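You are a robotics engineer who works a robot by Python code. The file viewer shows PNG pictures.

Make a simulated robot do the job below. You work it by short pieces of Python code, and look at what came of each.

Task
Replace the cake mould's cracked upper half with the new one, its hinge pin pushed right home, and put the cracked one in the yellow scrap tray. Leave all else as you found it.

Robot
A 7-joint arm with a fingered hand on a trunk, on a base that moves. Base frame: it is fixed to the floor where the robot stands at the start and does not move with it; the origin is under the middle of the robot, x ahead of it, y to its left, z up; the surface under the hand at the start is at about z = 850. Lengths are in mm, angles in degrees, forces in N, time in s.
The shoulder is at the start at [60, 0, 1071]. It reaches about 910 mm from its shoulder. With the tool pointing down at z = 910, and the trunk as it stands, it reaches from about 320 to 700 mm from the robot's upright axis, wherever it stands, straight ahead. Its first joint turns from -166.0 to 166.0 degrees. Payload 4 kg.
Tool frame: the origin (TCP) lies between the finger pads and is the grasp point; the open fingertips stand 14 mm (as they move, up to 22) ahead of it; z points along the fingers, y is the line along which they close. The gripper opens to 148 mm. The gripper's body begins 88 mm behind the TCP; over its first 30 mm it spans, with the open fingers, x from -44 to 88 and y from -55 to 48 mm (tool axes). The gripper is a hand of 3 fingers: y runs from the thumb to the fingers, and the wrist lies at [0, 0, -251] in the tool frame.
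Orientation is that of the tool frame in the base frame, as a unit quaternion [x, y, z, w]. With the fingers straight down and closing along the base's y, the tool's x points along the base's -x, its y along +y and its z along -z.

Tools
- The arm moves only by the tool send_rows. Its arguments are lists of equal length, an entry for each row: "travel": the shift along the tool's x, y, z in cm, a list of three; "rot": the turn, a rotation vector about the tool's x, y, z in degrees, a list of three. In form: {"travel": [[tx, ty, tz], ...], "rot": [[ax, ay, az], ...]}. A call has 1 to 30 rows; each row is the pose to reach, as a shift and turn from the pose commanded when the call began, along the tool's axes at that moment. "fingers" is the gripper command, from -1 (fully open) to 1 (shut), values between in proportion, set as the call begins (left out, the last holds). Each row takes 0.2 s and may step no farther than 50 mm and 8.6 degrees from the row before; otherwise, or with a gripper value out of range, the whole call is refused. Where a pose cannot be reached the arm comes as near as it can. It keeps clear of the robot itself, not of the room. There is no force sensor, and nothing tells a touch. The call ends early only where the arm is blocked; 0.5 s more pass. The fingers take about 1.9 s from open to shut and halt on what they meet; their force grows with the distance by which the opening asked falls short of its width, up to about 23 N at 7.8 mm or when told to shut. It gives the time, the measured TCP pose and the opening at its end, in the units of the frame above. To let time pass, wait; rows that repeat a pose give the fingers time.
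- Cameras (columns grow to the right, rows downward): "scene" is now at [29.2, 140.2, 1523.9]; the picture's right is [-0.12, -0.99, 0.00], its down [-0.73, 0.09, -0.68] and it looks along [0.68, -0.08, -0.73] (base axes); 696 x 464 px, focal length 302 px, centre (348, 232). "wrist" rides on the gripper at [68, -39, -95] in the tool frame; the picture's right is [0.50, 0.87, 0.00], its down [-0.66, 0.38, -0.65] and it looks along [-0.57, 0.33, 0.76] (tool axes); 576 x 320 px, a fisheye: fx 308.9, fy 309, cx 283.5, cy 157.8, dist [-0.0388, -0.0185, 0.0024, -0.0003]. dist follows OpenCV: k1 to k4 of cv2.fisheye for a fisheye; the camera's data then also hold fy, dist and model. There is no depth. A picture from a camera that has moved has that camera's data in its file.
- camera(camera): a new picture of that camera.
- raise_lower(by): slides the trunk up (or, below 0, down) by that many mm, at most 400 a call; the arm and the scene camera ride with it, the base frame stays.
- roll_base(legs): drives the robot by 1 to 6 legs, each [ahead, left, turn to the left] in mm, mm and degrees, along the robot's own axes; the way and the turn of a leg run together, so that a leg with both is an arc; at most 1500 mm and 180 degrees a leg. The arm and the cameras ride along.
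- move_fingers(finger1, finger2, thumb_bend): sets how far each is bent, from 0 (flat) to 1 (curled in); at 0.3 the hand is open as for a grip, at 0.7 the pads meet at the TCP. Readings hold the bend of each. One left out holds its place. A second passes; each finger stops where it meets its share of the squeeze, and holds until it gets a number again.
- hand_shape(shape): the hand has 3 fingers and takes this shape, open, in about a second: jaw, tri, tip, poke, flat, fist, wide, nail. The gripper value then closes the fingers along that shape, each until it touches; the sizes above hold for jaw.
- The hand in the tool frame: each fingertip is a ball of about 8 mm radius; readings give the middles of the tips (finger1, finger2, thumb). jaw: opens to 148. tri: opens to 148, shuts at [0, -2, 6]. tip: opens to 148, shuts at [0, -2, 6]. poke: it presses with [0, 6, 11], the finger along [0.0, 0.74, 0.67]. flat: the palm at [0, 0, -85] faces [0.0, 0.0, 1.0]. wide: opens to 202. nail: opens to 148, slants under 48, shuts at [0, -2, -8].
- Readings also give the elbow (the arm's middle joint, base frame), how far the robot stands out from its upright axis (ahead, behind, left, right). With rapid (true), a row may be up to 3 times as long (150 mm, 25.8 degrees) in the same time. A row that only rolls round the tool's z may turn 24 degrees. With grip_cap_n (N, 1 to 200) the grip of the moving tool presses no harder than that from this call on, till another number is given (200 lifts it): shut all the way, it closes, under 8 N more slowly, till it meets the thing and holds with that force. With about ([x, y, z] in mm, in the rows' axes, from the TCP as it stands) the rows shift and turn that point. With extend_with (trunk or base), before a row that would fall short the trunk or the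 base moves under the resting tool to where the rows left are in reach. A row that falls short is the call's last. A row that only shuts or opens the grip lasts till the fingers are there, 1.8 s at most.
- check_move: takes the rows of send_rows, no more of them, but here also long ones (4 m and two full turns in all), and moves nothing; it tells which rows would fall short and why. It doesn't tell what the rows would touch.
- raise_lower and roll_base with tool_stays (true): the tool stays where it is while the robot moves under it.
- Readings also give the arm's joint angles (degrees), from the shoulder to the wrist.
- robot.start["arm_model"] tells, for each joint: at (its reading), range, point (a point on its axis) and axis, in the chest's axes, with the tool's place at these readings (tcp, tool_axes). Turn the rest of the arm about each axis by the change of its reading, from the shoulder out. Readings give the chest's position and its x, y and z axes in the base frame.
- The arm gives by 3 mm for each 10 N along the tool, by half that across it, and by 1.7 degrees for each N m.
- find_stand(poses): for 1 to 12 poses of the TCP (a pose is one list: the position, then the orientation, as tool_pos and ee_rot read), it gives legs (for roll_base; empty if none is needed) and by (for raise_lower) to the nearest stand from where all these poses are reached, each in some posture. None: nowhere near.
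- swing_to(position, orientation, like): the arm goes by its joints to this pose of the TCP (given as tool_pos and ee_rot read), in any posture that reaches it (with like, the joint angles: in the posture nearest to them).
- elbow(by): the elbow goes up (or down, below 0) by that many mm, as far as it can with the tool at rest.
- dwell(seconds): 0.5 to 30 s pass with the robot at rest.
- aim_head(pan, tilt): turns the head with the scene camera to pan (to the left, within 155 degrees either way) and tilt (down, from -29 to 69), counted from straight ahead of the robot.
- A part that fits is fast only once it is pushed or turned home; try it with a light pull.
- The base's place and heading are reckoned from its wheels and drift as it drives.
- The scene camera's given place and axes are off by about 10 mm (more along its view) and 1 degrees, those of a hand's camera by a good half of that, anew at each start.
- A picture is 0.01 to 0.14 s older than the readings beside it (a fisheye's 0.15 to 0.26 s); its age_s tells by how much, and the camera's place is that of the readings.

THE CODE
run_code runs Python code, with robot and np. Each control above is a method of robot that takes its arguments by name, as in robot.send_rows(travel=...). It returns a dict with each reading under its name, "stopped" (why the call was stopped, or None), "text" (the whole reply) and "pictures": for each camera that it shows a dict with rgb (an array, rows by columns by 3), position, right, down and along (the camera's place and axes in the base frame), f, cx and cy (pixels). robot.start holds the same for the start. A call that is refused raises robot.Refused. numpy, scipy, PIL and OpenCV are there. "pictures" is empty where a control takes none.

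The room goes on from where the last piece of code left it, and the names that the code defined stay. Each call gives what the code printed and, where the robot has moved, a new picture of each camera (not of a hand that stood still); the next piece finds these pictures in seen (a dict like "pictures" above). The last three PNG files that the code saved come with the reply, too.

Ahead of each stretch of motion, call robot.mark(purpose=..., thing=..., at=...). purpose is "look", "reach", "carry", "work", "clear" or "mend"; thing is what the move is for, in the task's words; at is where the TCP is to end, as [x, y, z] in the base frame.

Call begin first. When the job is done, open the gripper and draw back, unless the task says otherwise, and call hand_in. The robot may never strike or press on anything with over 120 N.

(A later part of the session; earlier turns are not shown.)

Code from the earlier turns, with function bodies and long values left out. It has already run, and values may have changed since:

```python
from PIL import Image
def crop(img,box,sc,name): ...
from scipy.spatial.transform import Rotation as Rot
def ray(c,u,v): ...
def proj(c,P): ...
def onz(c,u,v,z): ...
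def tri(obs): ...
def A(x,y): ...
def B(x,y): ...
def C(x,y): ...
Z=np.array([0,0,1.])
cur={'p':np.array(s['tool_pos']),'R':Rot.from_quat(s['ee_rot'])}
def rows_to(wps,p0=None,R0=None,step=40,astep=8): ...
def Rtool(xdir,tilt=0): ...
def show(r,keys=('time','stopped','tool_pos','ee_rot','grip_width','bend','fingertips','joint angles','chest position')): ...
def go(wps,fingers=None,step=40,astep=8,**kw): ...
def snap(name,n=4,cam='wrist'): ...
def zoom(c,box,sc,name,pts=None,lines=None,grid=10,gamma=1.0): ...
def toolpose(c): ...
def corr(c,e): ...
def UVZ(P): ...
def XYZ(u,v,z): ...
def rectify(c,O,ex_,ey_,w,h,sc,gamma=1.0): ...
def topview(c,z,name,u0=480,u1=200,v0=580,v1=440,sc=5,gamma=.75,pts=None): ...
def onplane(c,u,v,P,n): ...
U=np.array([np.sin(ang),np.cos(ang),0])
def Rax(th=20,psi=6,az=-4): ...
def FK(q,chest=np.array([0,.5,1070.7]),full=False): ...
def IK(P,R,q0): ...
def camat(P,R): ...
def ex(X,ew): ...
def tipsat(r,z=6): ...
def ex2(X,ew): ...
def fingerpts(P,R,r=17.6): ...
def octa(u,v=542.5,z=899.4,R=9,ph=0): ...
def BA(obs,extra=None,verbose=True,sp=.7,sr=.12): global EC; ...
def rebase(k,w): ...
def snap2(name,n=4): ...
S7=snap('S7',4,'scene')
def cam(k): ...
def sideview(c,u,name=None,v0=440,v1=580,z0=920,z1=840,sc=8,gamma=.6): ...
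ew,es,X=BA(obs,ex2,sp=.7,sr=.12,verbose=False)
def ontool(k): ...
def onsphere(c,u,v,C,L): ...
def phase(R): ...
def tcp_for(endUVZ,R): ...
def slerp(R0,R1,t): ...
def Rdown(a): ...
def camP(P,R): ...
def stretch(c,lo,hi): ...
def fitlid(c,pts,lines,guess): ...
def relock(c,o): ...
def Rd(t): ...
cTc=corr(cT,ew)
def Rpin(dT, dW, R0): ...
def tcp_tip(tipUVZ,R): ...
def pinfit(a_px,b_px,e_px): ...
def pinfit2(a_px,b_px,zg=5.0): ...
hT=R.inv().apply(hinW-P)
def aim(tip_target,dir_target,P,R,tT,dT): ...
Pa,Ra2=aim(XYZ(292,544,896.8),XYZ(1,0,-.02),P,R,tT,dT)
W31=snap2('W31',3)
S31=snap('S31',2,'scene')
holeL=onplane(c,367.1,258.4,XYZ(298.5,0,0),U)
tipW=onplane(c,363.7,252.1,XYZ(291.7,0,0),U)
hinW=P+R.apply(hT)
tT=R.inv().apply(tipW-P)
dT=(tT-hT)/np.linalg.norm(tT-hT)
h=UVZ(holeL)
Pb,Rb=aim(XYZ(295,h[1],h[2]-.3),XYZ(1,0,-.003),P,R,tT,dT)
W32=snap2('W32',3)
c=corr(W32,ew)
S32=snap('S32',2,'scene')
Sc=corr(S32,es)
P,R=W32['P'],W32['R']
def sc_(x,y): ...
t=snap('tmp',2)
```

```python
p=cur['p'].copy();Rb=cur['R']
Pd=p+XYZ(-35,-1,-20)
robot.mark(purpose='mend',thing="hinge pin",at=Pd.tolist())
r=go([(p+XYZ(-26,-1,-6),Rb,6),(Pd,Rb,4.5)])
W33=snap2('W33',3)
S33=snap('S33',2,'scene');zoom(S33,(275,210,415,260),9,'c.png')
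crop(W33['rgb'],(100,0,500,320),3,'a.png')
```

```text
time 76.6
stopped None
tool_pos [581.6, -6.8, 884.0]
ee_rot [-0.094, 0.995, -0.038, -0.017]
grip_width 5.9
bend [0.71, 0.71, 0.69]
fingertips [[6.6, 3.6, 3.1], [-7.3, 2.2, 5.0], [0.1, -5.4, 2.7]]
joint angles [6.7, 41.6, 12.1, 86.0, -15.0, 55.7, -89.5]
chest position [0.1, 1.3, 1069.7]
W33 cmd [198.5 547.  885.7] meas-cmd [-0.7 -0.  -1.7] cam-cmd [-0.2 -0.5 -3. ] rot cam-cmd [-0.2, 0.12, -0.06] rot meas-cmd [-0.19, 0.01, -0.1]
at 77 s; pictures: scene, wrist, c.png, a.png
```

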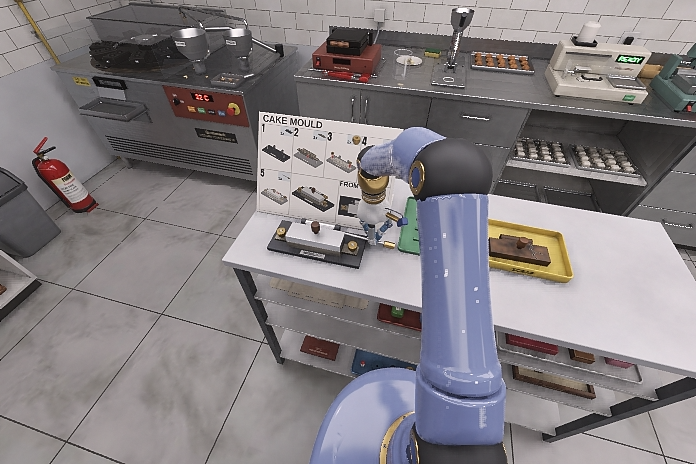

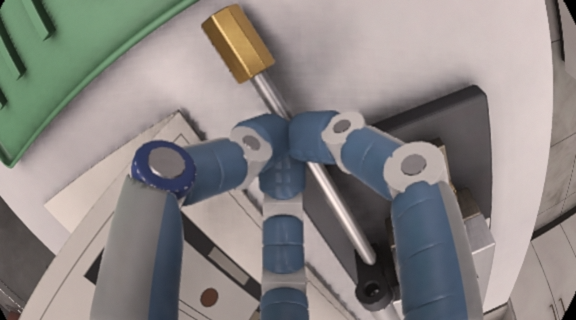

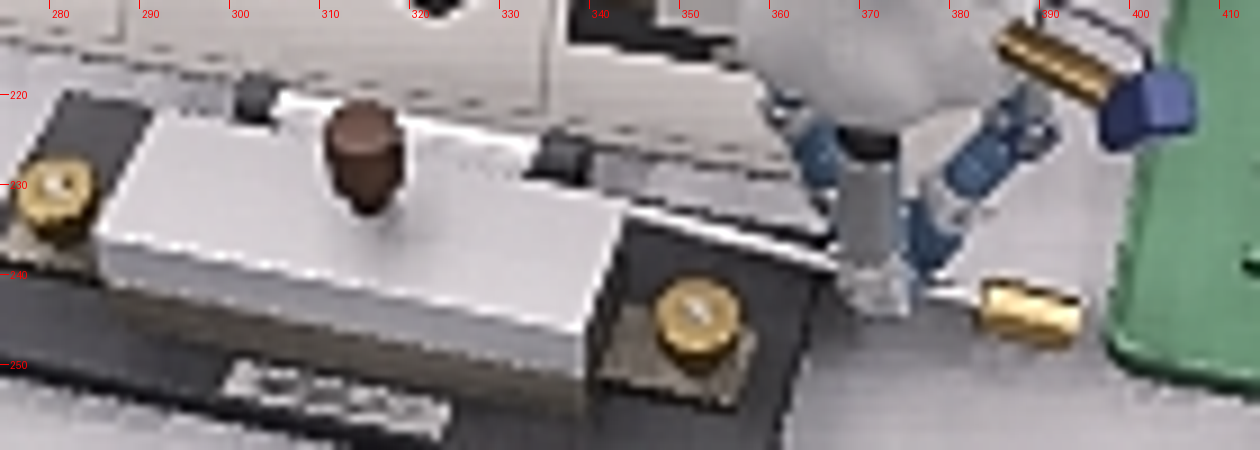

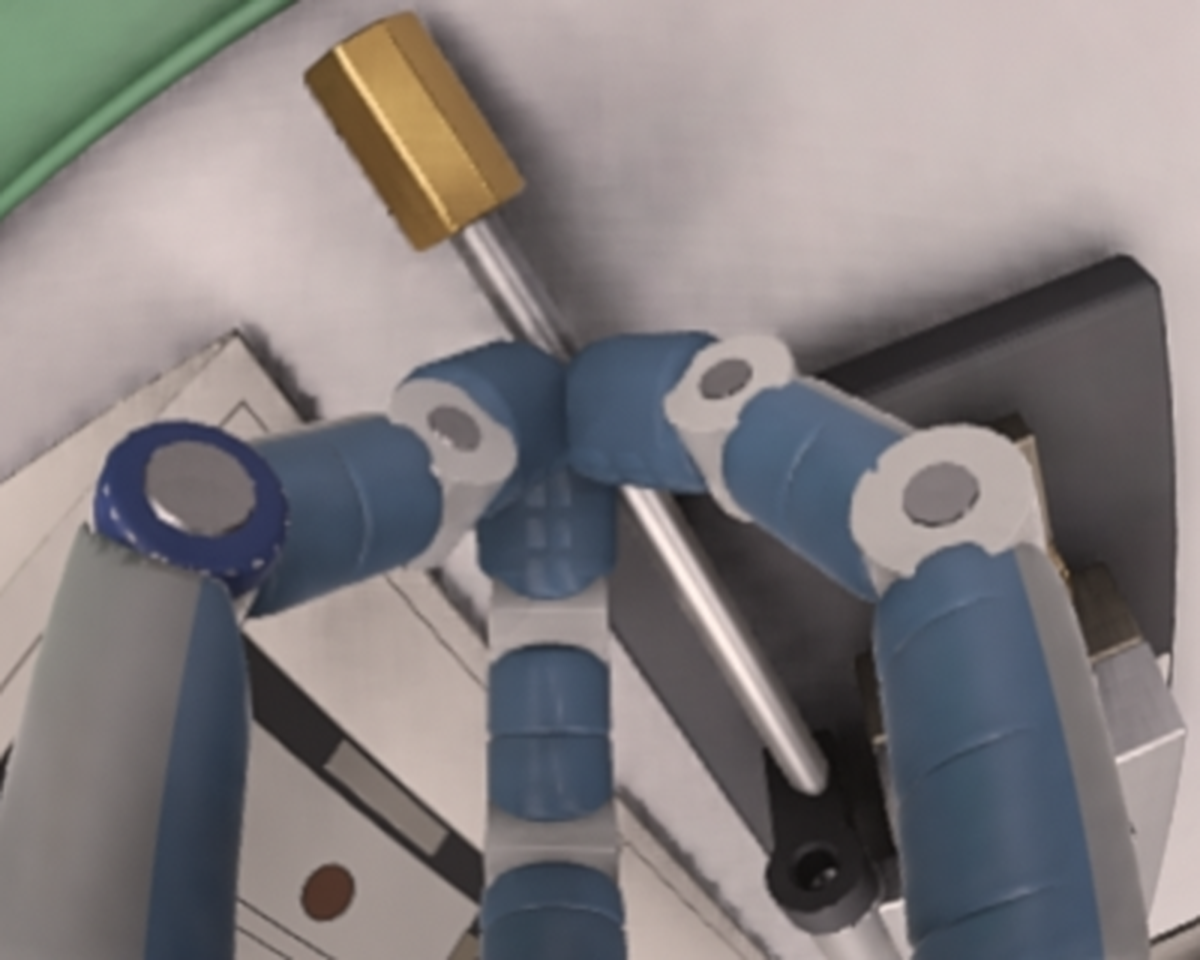

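```python
c=corr(W33,ew);Sc=corr(S33,es);P,R=W33['P'],W33['R']
pts={}
for n,a,b in[('tip',(371,262),sc_(343.5,232.5)),('hin',(256,71),sc_(384,243.7)),('end',(220,13),sc_(394.5,245.3))]:
    Q,e=tri([(c,*a),(Sc,*b)]);pts[n]=Q;print(n,UVZ(Q),R.inv().apply(Q-P),e)
for z in(859,861,863):
    E=onz(c,220,13,z);T=onsphere(c,371,262,E,147);print(UVZ(E),UVZ(T),'at edge',np.interp(222,[E@U,T@U],[E[2],T[2]]).round(1))
print(UVZ(onplane(c,372,291,XYZ(298.5,0,0),U)))
zoom(S33,(335,222,405,255),18,'a.png')
```

```text
tip [284.7 538.7 887.5] [-37.8  77.6 -10.5] [array([-0.1,  0.1]), array([0., 0.])]
hin [169.  547.5 861.4] [ 13.7 -23.5  25.1] [array([-0.1, -1.5]), array([-0.2, -0.1])]
end [139.4 547.4 862.4] [ 29.1 -48.7  26.5] [array([-0.9, -1.6]), array([-0.3, -0.1])]
[140.3 548.4 859. ] [284.1 538.6 887.8] at edge 875.4
[140.2 547.9 861. ] [284.5 538.6 887.6] at edge 876.1
[140.2 547.3 863. ] [284.9 538.7 887.3] at edge 876.7
[298.5 543.3 899. ]
at 77 s; pictures: a.png
```

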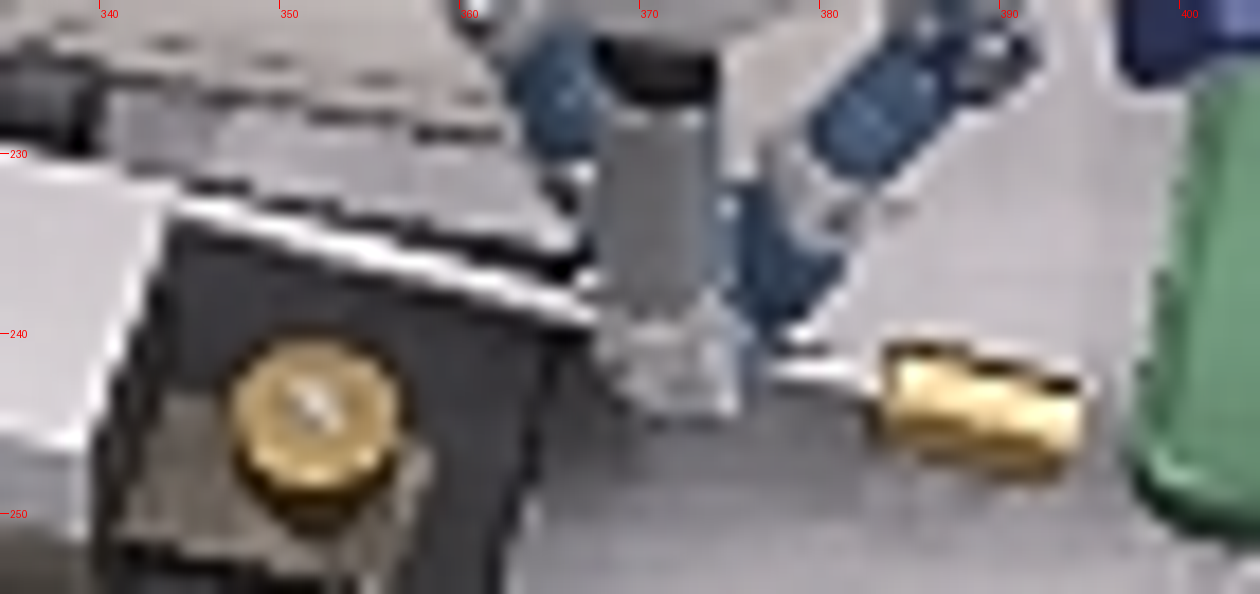

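```python
r=go([(Pd-4.5*Z,Rb,2.3)])
r=go([(Pd-4.5*Z,Rb)]*3,fingers=.42)
W34=snap2('W34',3)
Rh=Rot.from_rotvec(np.radians(6.0)*np.cross(U,Z))*Rdown(192.5)
print(UVZ(Rh.apply([-.5,.866,0])).round(3).tolist())
Ph0=XYZ(158,555,897)
r=go([(Pd+XYZ(-4,0,14),slerp(Rb,Rh,.2),10),(Ph0,Rh,12)])
W35=snap2('W35',4)
S35=snap('S35',2,'scene');zoom(S35,(335,222,415,260),16,'c.png')
zoom(W35,(200,0,460,320),3.6,'a.png',gamma=.8,grid=20)
```

```text
time 77.2
stopped None
tool_pos [581.3, -6.7, 881.4]
ee_rot [-0.094, 0.995, -0.038, -0.017]
grip_width 6.0
bend [0.71, 0.71, 0.69]
fingertips [[5.6, 4.1, 3.4], [-7.3, 2.2, 5.0], [0.1, -5.4, 2.7]]
joint angles [6.7, 41.9, 12.1, 86.1, -15.1, 55.3, -89.5]
chest position [-0.1, 1.3, 1069.7]
time 78.9
stopped None
tool_pos [580.4, -7.4, 880.2]
ee_rot [-0.093, 0.995, -0.037, -0.016]
grip_width 43.0
bend [0.58, 0.61, 0.58]
fingertips [[25.9, 15.1, 5.2], [-22.7, 12.4, 5.9], [0.5, -29.3, 6.6]]
joint angles [6.9, 41.9, 12.1, 86.3, -15.1, 55.1, -89.6]
chest position [1.0, -0.7, 1069.1]
W34 cmd [198.5 547.  881.2] meas-cmd [-1.7 -0.9 -1. ] cam-cmd [-2.2  0.8  0.1] rot cam-cmd [-0.09, 0.28, -0.18] rot meas-cmd [-0.25, 0.16, -0.21]
[0.993, -0.053, 0.104]
time 80.6
stopped None
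tool_pos [575.3, -45.7, 893.8]
ee_rot [-0.11, 0.993, 0.047, 0.024]
grip_width 43.2
bend [0.58, 0.58, 0.58]
fingertips [[25.9, 15.1, 5.2], [-26.1, 15.2, 6.0], [0.5, -29.3, 6.6]]
joint angles [20.8, 38.8, 18.4, 90.5, -7.1, 50.8, -104.7]
chest position [1.5, -0.3, 1069.0]
W35 cmd [158. 555. 897.] meas-cmd [ 1.2 -0.3 -3.2] cam-cmd [ 0.8  1.3 -3. ] rot cam-cmd [0.06, 0.11, 0.08] rot meas-cmd [-0.03, 0.05, 0.14]
at 81 s; pictures: scene, wrist, c.png, a.png
```

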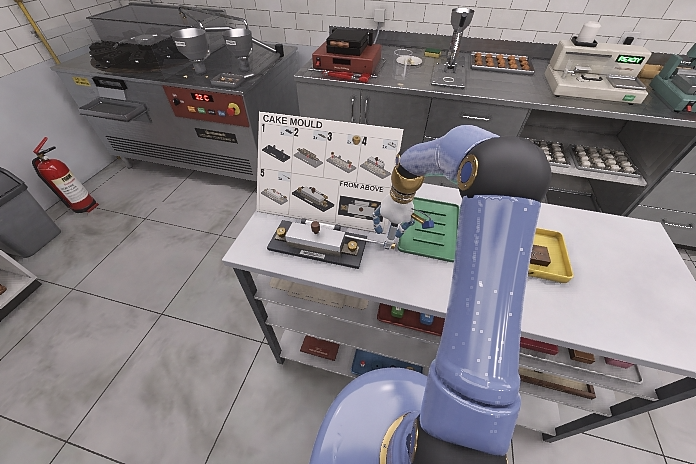

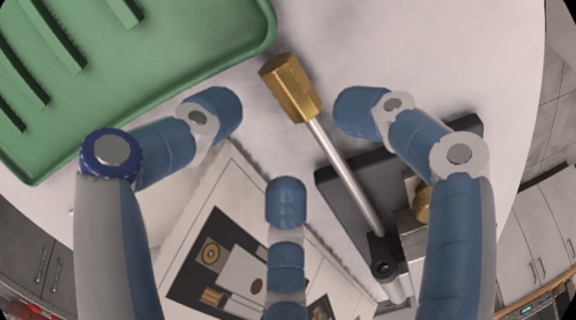

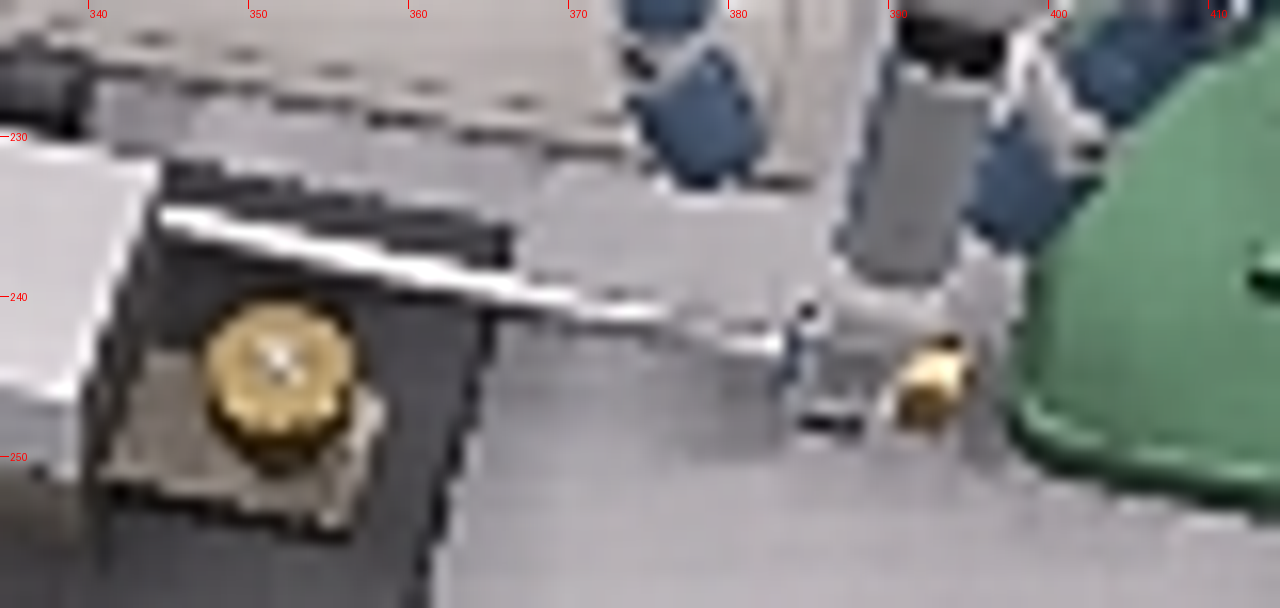

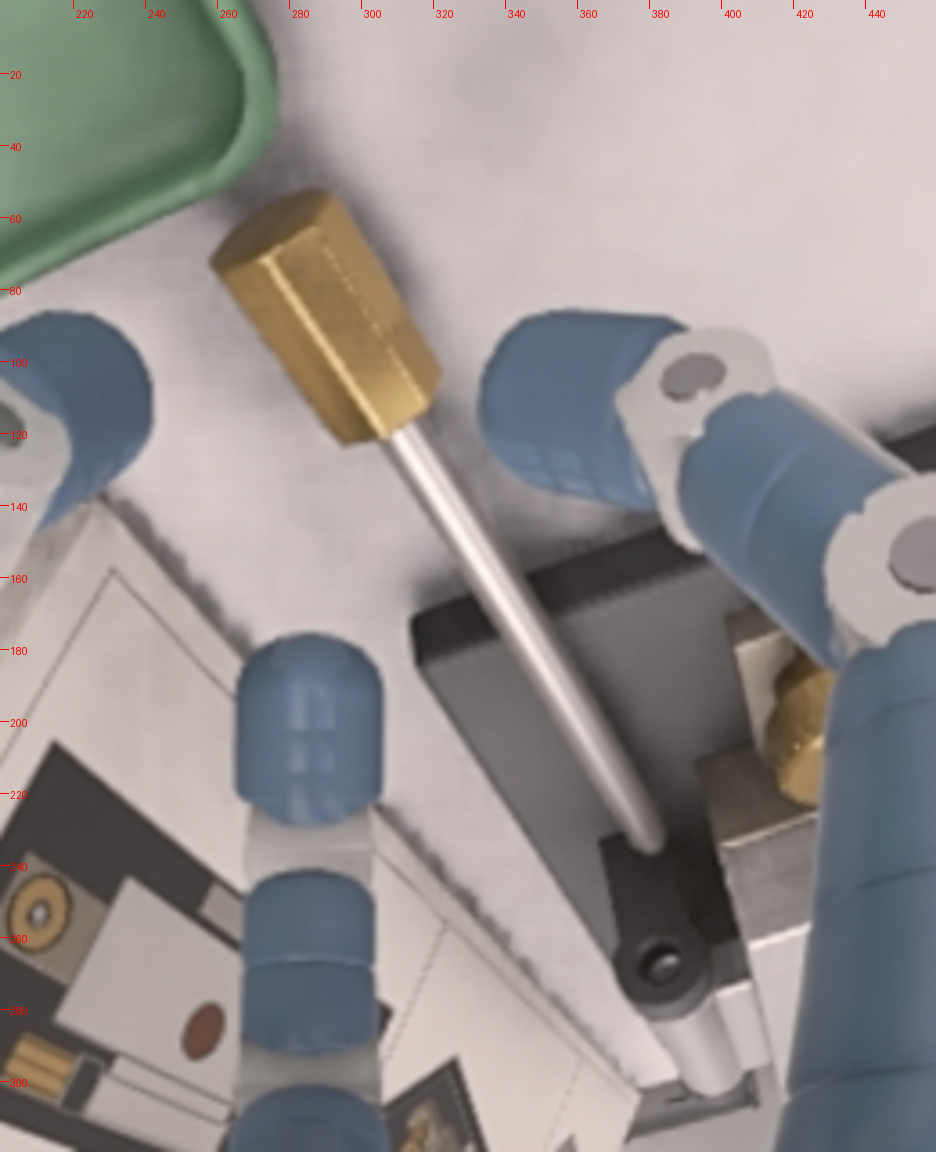

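```python
c=corr(W35,ew);P,R=W35['P'],W35['R']
print('hole',UVZ(onplane(c,383.2,267.3,XYZ(298.5,0,0),U)),'plate corner top',UVZ(onz(c,315,184,865.8)),'bottom',UVZ(onz(c,314,172,853.5)))
for z in(858,860,862):
    E=onz(c,276,62.5,z);T=onsphere(c,381,235,E,147);d=(T-E)/147
    print(UVZ(E),UVZ(T),'at edge',np.interp(222,[E@U,T@U],[E[2],T[2]]).round(1),proj(c,E+29.9*d),'w',np.linalg.norm(onplane(c,257.7,72.5,E,d)-onplane(c,293,53.5,E,d)).round(1))
print('tray',UVZ(onz(c,262,54,862)),UVZ(onz(c,277,30,862)),UVZ(onz(c,210,76,862)))
E=onz(c,276,62.5,860);T=onsphere(c,381,235,E,147);d=(T-E)/147
def octa2(E,d,R=9,ph=22.5):
    b=np.cross(d,Z);b/=np.linalg.norm(b);up=np.cross(b,d)
    return np.array([E+R*(np.sin(t)*b+np.cos(t)*up) for t in np.radians(np.arange(9)*45+ph)])
zoom(W35,(245,40,345,140),11,'a.png',gamma=.8,lines=[proj(c,octa2(E,d)),proj(c,octa2(E+29.9*d,d))])
```

```text
hole [298.5 543.7 898.9] plate corner top [218.8 564.1 865.8] bottom [222.1 564.5 853.5]
[139.8 549.8 858. ] [284.9 538.7 878.6] at edge 869.7 [[307.7 111.7]] w 18.5
[138.8 549.3 860. ] [284.2 538.6 879. ] at edge 870.9 [[308.  112.2]] w 18.2
[137.8 548.9 862. ] [283.4 538.6 879.3] at edge 872.0 [[308.3 112.7]] w 17.9
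tray [131.2 552.2 862. ] [124.  541.5 862. ] [129.4 577.8 862. ]
at 81 s; pictures: a.png
```

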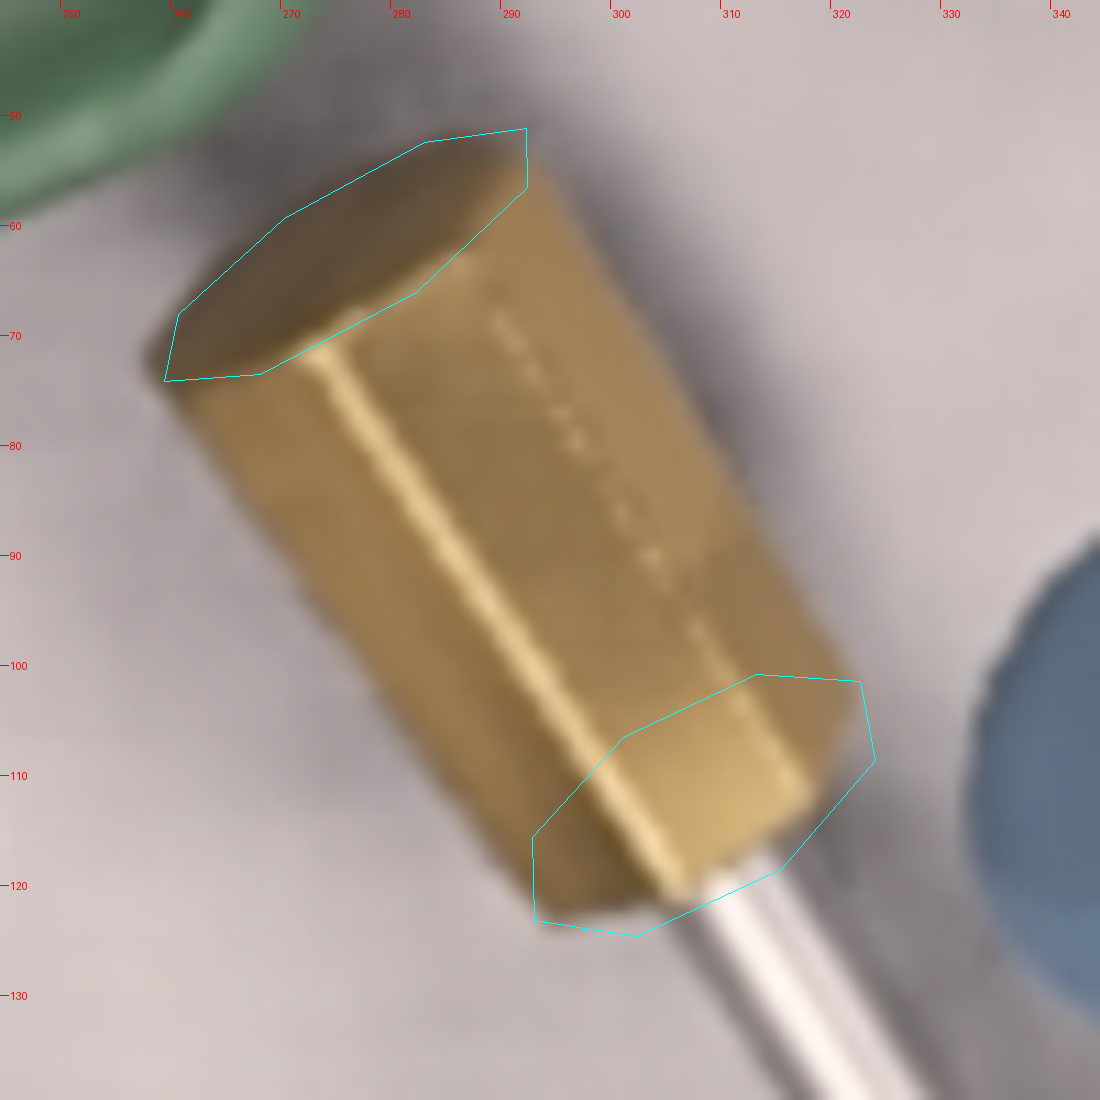

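```python
E=onz(c,276,62.5,858.8);T=onsphere(c,381,235,E,147);d=(T-E)/147
def Rthumb(d):
    x=-d;y=np.cross(-Z,x);y/=np.linalg.norm(y);return Rot.from_matrix(np.stack([x,y,np.cross(x,y)],1))
Rg=Rthumb(d);print(UVZ(Rg.as_matrix().T).round(2).tolist())
Pg2=E+15*d-Rg.apply([0,-9.5,5.8]);print(UVZ(Pg2))
cur['p']=cur['p']+XYZ(.3,.3,-2.4)  # readings have stood about 2.4 mm under my tally
wp=[(Pg2+24*Z,Rg)]
tr,ro=rows_to(wp+[(Pg2,Rg),(XYZ(155,535,904),Rthumb(U)),(XYZ(256,535,904),Rthumb(U))])
print(robot.check_move(travel=tr,rot=ro)['text'])
q=cur['r']['joint angles']
for p_,R_ in[(Pg2,Rg),(XYZ(155,535,904),Rthumb(U)),(XYZ(256,535,904),Rthumb(U))]:
    q,e=IK(p_,R_,q);print(q,round(e,2))
robot.mark(purpose='mend',thing="hinge pin",at=Pg2.tolist())
r=go(wp)
print(r.get("joints allow a turn about the tool's z of"))
W36=snap2('W36',4)
c=corr(W36,ew)
zoom(W36,(130,0,390,320),3.6,'a.png',gamma=.8,grid=20,lines=[proj(c,octa2(E,d,ph=5)),proj(c,octa2(E+29.9*d,d,ph=5)),proj(c,[E+30*d,E+90*d,T])],pts=proj(c,XYZ(298.5,543.7,898.9)))
```

```text
[[-0.99, 0.07, -0.14], [-0.07, -1.0, -0.0], [0.14, -0.01, -0.99]]
[152.7 539.1 866.6]
every row is in reach
fingertips at the last pose, as now bent (base frame): [[567.0, 32.0, 898.0], [586.0, 81.0, 898.0], [618.0, 41.0, 898.0]]
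[  33.4   43.1   34.1   95.7  -20.5   47.1 -157. ] 0.0
[  26.9   38.2   30.9   93.8  -23.    54.4 -147.3] 0.0
[  14.1   43.6   30.3   83.9  -24.    59.  -137.6] 0.0
time 82.7
stopped None
tool_pos [557.1, -46.6, 891.4]
ee_rot [-0.598, 0.798, 0.04, 0.056]
grip_width 43.2
bend [0.58, 0.58, 0.58]
fingertips [[25.9, 15.1, 5.2], [-26.1, 15.2, 6.0], [0.5, -29.3, 6.6]]
joint angles [33.1, 39.9, 33.3, 95.3, -16.9, 49.5, -159.2]
chest position [-0.8, -0.1, 1070.7]
[360.0, -40.0]
W36 cmd [152.7 539.1 890.6] meas-cmd [-0.8 -1.1  0.8] cam-cmd [-0.3  0.5  1.8] rot cam-cmd [-0.07, 0.19, -0.14] rot meas-cmd [-0.17, 0.11, -0.07]
at 83 s; pictures: scene, wrist, a.png
```

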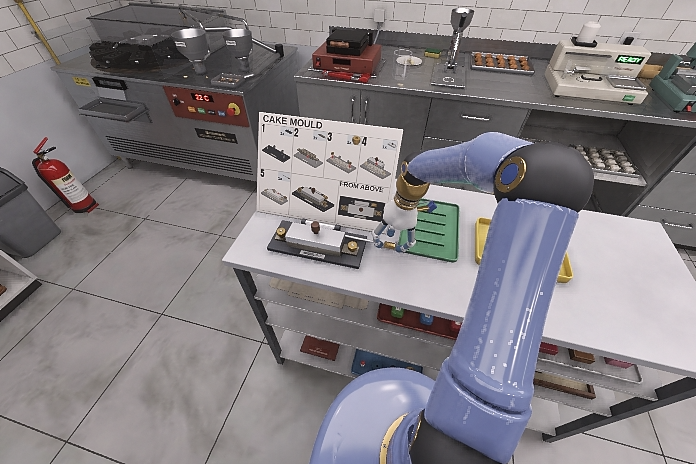

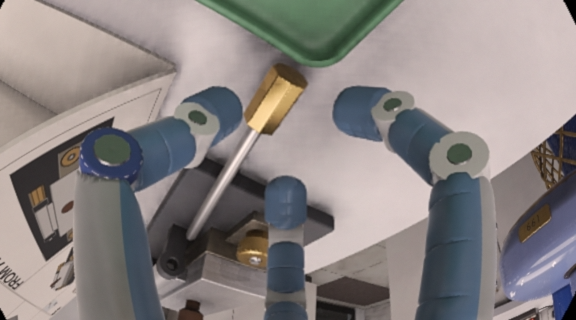

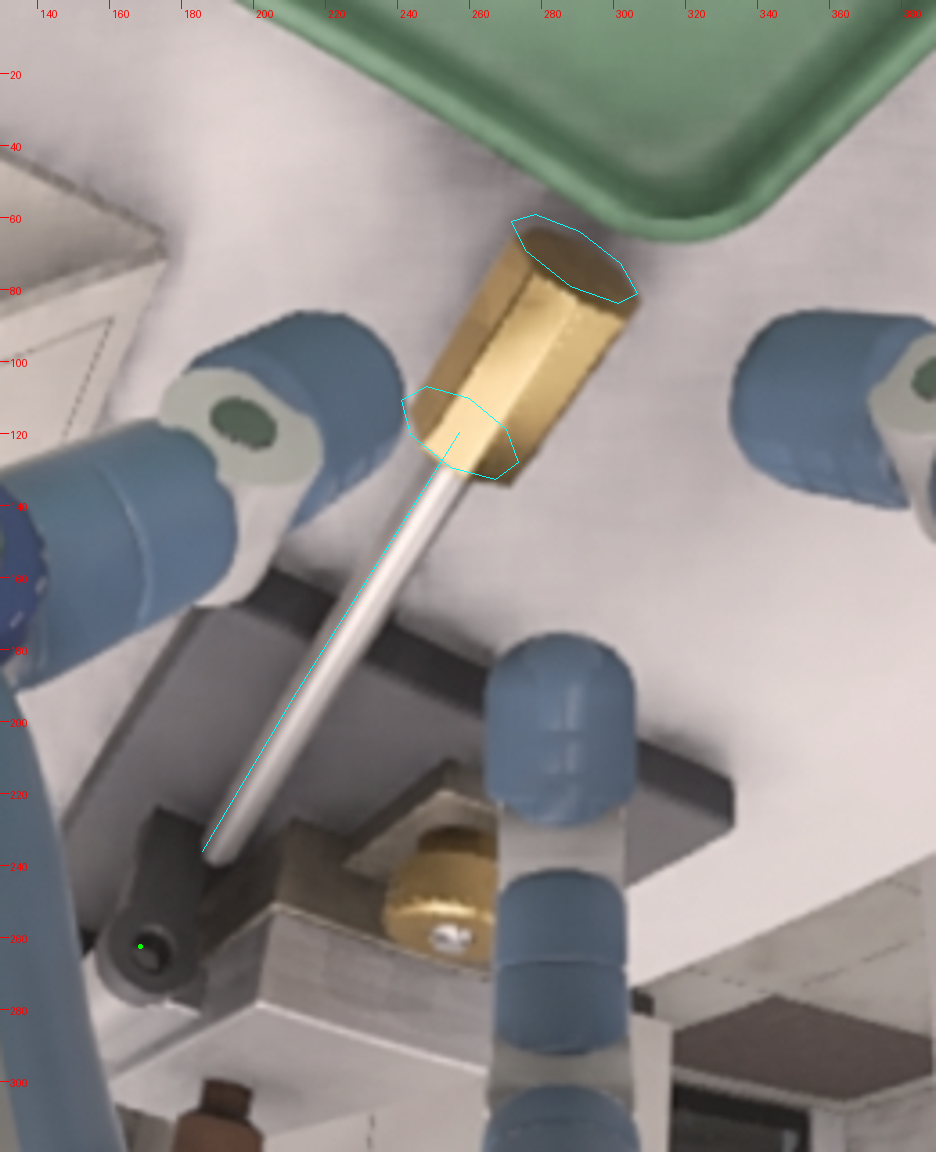

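```python
c35=corr(W35,ew)
for n,a,b in[('end',(276,62.5),(290,74.3)),('inner',(307,111.5),(259,122.3)),('tip',(381,235),(189.3,238.3)),('hole',(383.2,267.3),(171,263.5))]:
    Q,e=tri([(c35,*a),(c,*b)]);print(n,UVZ(Q),e)
for z in(858,860,862):
    E2=onz(c,290,74.3,z);T2=onsphere(c,189.3,238.3,E2,147);d2=(T2-E2)/147
    print(UVZ(E2),UVZ(T2),proj(c,E2+29.9*d2),'w',np.linalg.norm(onplane(c,272.5,65,E2,d2)-onplane(c,307,83.5,E2,d2)).round(1))
print(UVZ(onplane(c,171,263.5,XYZ(298.5,0,0),U)))
zoom(W36,(230,45,330,145),11,'a.png',gamma=.8)
```

```text
end [138.7 549.2 861.2] [array([0.4, 1. ]), array([ 0.7, -1. ])]
inner [166.5 547.  866.3] [array([0.3, 1. ]), array([ 0.6, -1. ])]
tip [274.8 537.9 883.8] [array([0.1, 0.2]), array([ 0.1, -0.3])]
hole [291.2 543.  901.6] [array([ 0. , -0.1]), array([-0., -0.])]
[141.1 548.1 858. ] [286.  535.3 878.8] [[259.  122.3]] w 17.8
[140.  548.7 860. ] [285.1 535.5 879.2] [[258.8 122.8]] w 17.5
[138.9 549.4 862. ] [284.2 535.7 879.7] [[258.5 123.2]] w 17.2
[298.5 541.6 899.1]
at 83 s; pictures: a.png
```

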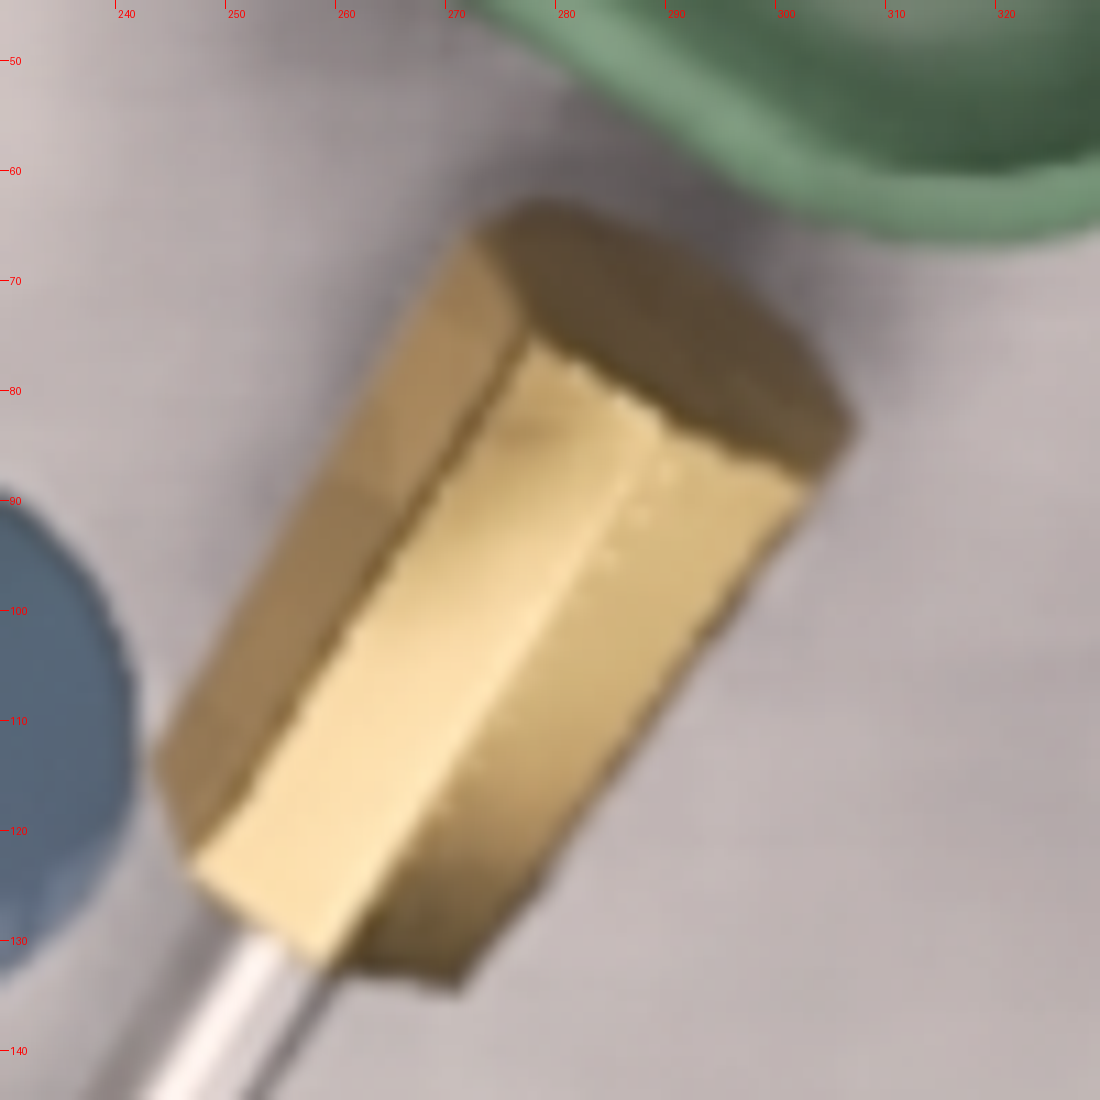

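```python
E=onz(c,290,74.3,859);T=onsphere(c,189.3,238.3,E,147);d=(T-E)/147
Rg2=Rthumb(d);Pg2=E+15*d-Rg2.apply([0,-9.5,5.8])
off=cur['p']-W36['P'];print(UVZ(off),UVZ(Pg2))
Pg2c=Pg2+off*.5
r=go([(Pg2c+7*Z,Rg2,9),(Pg2c+2*Z,Rg2),(Pg2c,Rg2)])
W37=snap2('W37',4)
c=corr(W37,ew)
zoom(W37,(130,0,390,320),3.6,'a.png',gamma=.8,grid=20,lines=[proj(c,octa2(E,d,ph=5)),proj(c,octa2(E+29.9*d,d,ph=5)),proj(c,[E+30*d,E+90*d,T])],pts=proj(cTc,[[15,-9.5,5.8],[-15,-9.5,5.8]]))
```

```text
[ 0.4  0.2 -0.9] [153.7 537.7 866.8]
time 83.8
stopped None
tool_pos [557.4, -44.7, 868.5]
ee_rot [-0.605, 0.793, 0.042, 0.053]
grip_width 43.2
bend [0.59, 0.58, 0.58]
fingertips [[26.1, 14.1, 5.9], [-26.1, 15.2, 6.0], [0.5, -29.3, 6.6]]
joint angles [32.2, 42.2, 32.5, 96.0, -18.5, 46.9, -159.2]
chest position [-0.8, -0.2, 1070.8]
W37 cmd [153.9 537.8 866.4] meas-cmd [-0.  -0.2  2.1] cam-cmd [-0.5 -1.6  2. ] rot cam-cmd [-0.01, -0.09, 0.09] rot meas-cmd [0.14, -0.09, 0.1]
at 84 s; pictures: scene, wrist, a.png
```

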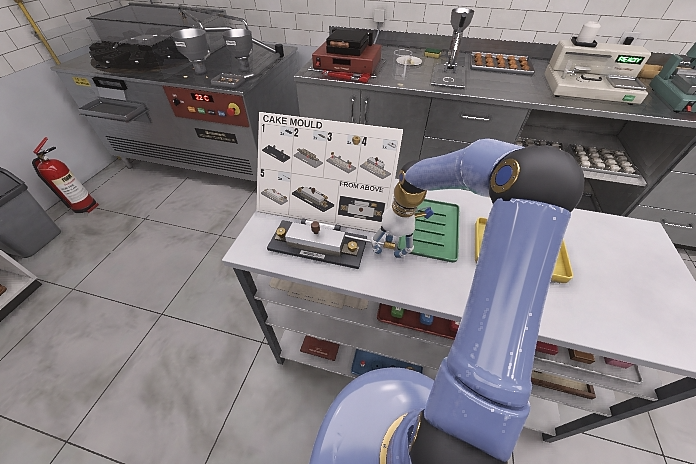

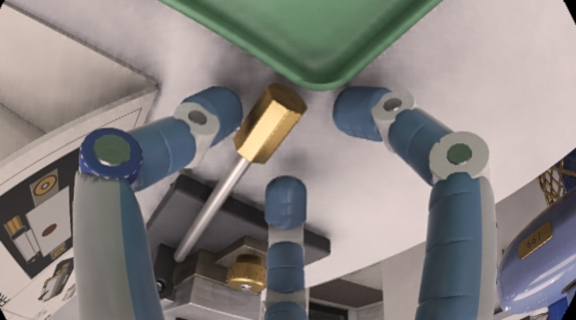

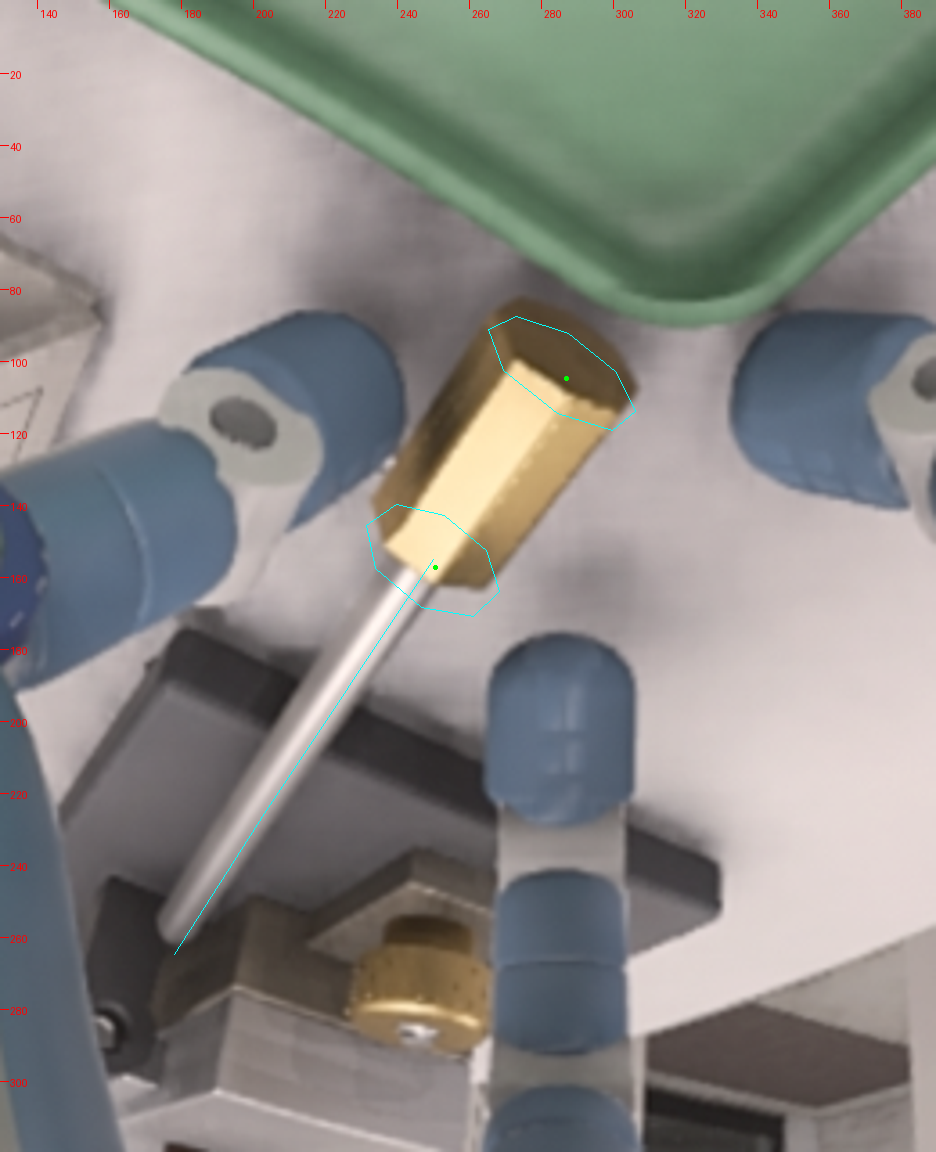

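```python
def headT(e_px,i_px,t_px,w1,w2):
    for z in(6,8,10,12):
        E_=onplane(cTc,*e_px,np.array([0,0,z]),Z);T_=onsphere(cTc,*t_px,E_,147);d_=(T_-E_)/147
        print(z,E_,T_,'inner px',proj(cTc,E_+29.9*d_)[0]-i_px,'w',np.linalg.norm(onplane(cTc,*w1,E_,d_)-onplane(cTc,*w2,E_,d_)).round(1))
headT((286,97),(249.7,148),(177,259),(266,86.5),(307,108))
c36=corr(W36,ew)
for n,a,b in[('end',(290,74.3),(286,97)),('inner',(259,122.3),(249.7,148)),('tip',(189.3,238.3),(177,259))]:
    Q,e=tri([(c36,*a),(c,*b)]);print(n,UVZ(Q),W37['R'].inv().apply(Q-W37['P']),e)
zoom(W37,(220,70,330,180),10,'a.png',gamma=.8)
S37=snap('S37',2,'scene');zoom(S37,(345,212,425,265),16,'c.png')
```

```text
6 [ 17.6 -11.4   6. ] [-129.3  -12.1    9.5] inner px [-0.4  1.5] w 17.8
8 [ 16.7 -10.8   8. ] [-130.3  -11.9   10.1] inner px [-0.   0.9] w 18.2
10 [ 15.7 -10.2  10. ] [-131.3  -11.8   10.6] inner px [0.3 0.4] w 18.6
12 [14.8 -9.6 12. ] [-132.2  -11.6   11.1] inner px [ 0.7 -0.1] w 19.0
end [153.5 540.7 834.9] [ 4.9 -3.5 32.5] [array([-0., -0.]), array([-0., -0.])]
inner [189.1 537.9 839.7] [-31.1  -3.9  32.6] [array([-0.6, -0.1]), array([0.6, 0.1])]
tip [329.8 525.7 858.5] [-173.6   -4.5   33. ] [array([-1. , -0.4]), array([1. , 0.4])]
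at 84 s; pictures: a.png, c.png
```

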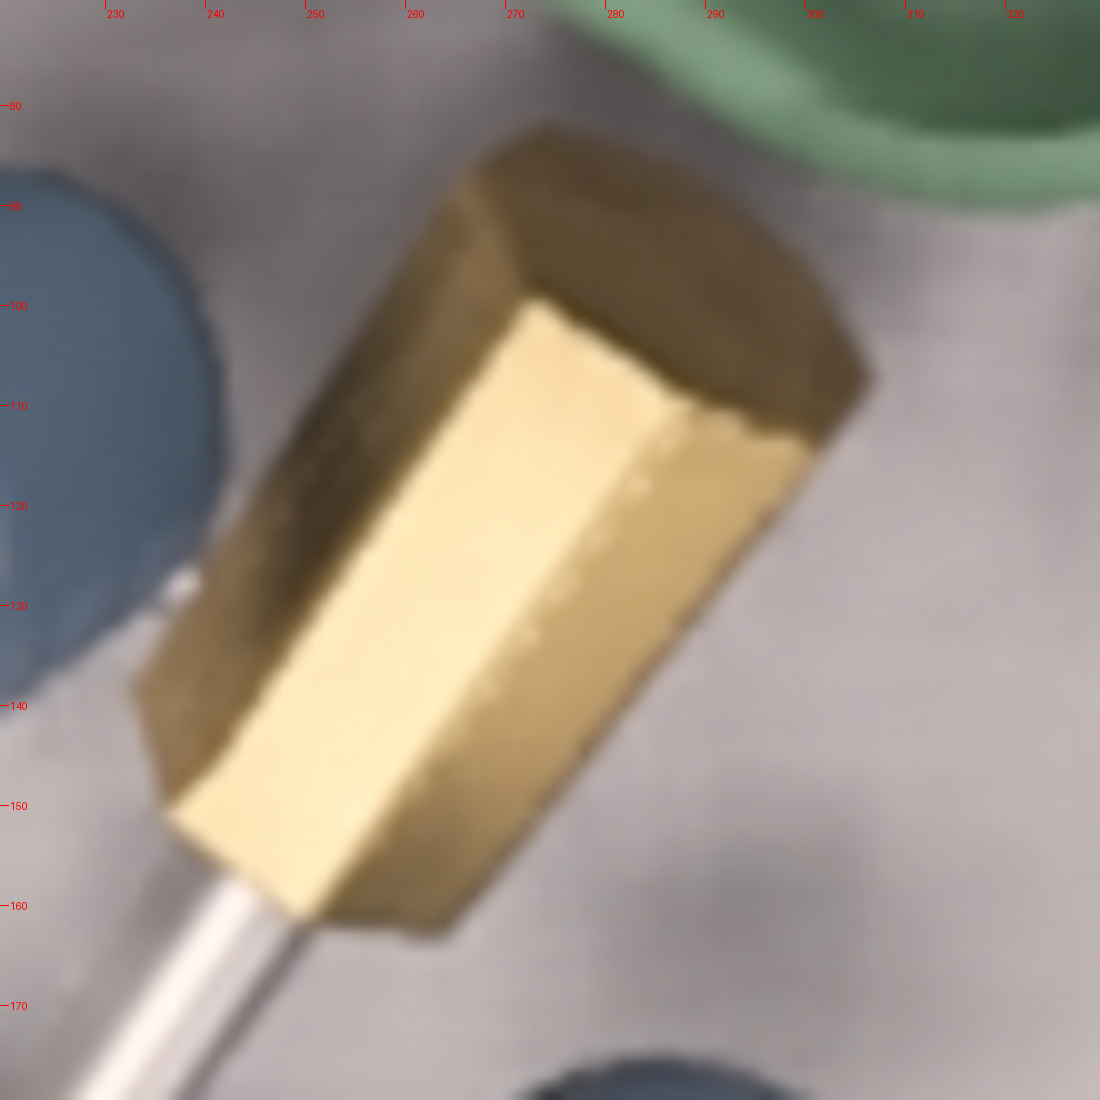

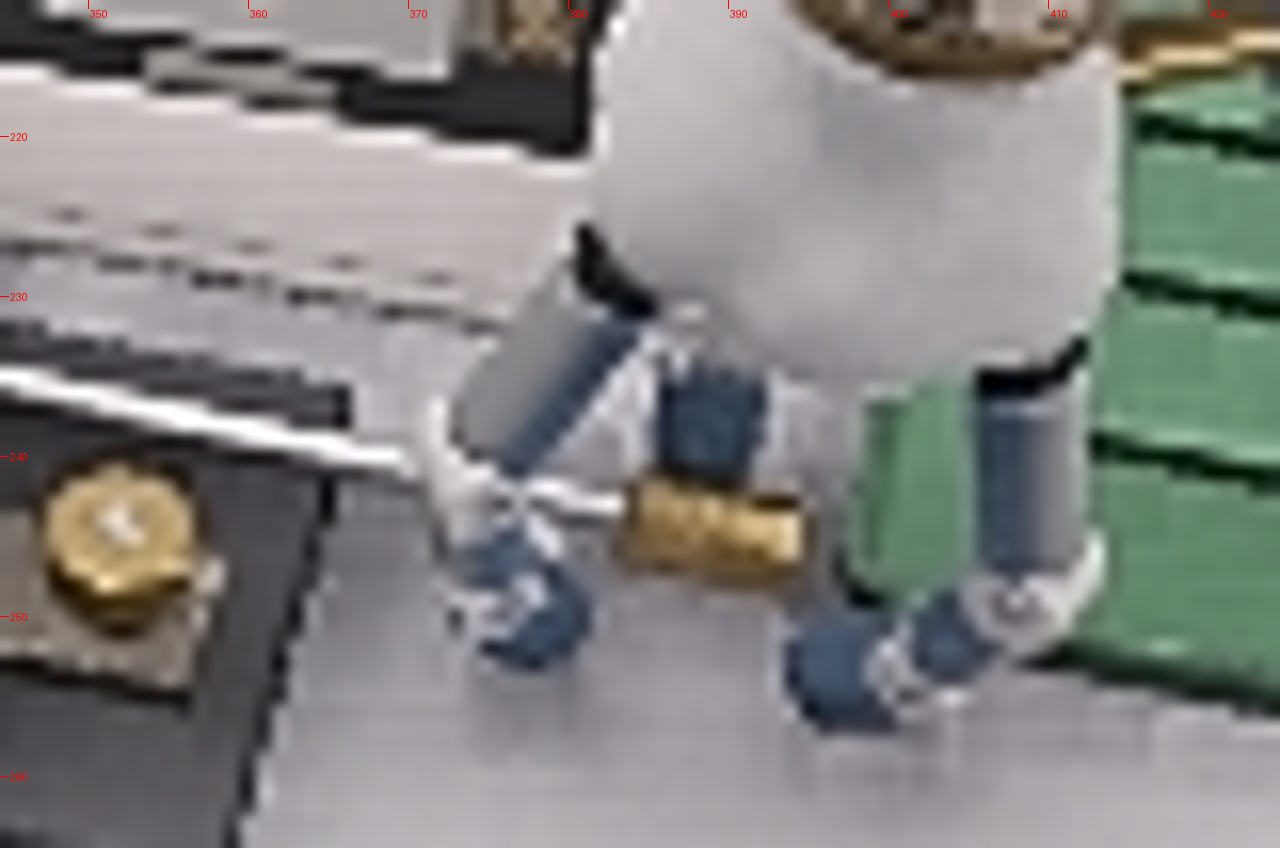

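```python
Pg3=cur['p']+Rg2.apply([2.0,-.7,0])
r=go([(Pg3,Rg2)])
r=robot.move_fingers(finger1=.668,finger2=.668);cur['r']=r;show(r)
W38=snap2('W38',4)
zoom(W38,(200,60,360,220),7,'a.png',gamma=.8,pts=proj(cTc,[[15,-9.5,5.8],[-15,-9.5,5.8]]+list(r['fingertips'])))
```

```text
time 84.4
stopped None
tool_pos [555.4, -47.7, 868.6]
ee_rot [-0.605, 0.793, 0.042, 0.053]
grip_width 43.3
bend [0.59, 0.58, 0.58]
fingertips [[23.7, 14.9, 5.3], [-26.1, 15.2, 6.0], [0.5, -29.3, 6.6]]
joint angles [32.5, 42.2, 32.4, 96.0, -18.5, 46.9, -159.4]
chest position [-0.5, -0.0, 1070.7]
time 85.2
stopped None
tool_pos [555.8, -47.0, 867.8]
ee_rot [-0.605, 0.793, 0.042, 0.053]
grip_width 29.0
bend [0.62, 0.66, 0.58]
fingertips [[18.8, 10.0, 7.3], [-14.0, 8.3, 6.5], [0.5, -29.3, 6.6]]
joint angles [32.5, 42.2, 32.4, 96.1, -18.5, 47.0, -159.4]
chest position [-0.7, -0.1, 1070.7]
W38 cmd [151.9 538.7 866.1] meas-cmd [-0.8 -1.7  1.7] cam-cmd [-1.1 -1.2  1.9] rot cam-cmd [0.07, -0.16, 0.11] rot meas-cmd [0.14, -0.09, 0.1]
at 85 s; pictures: scene, wrist, a.png
```

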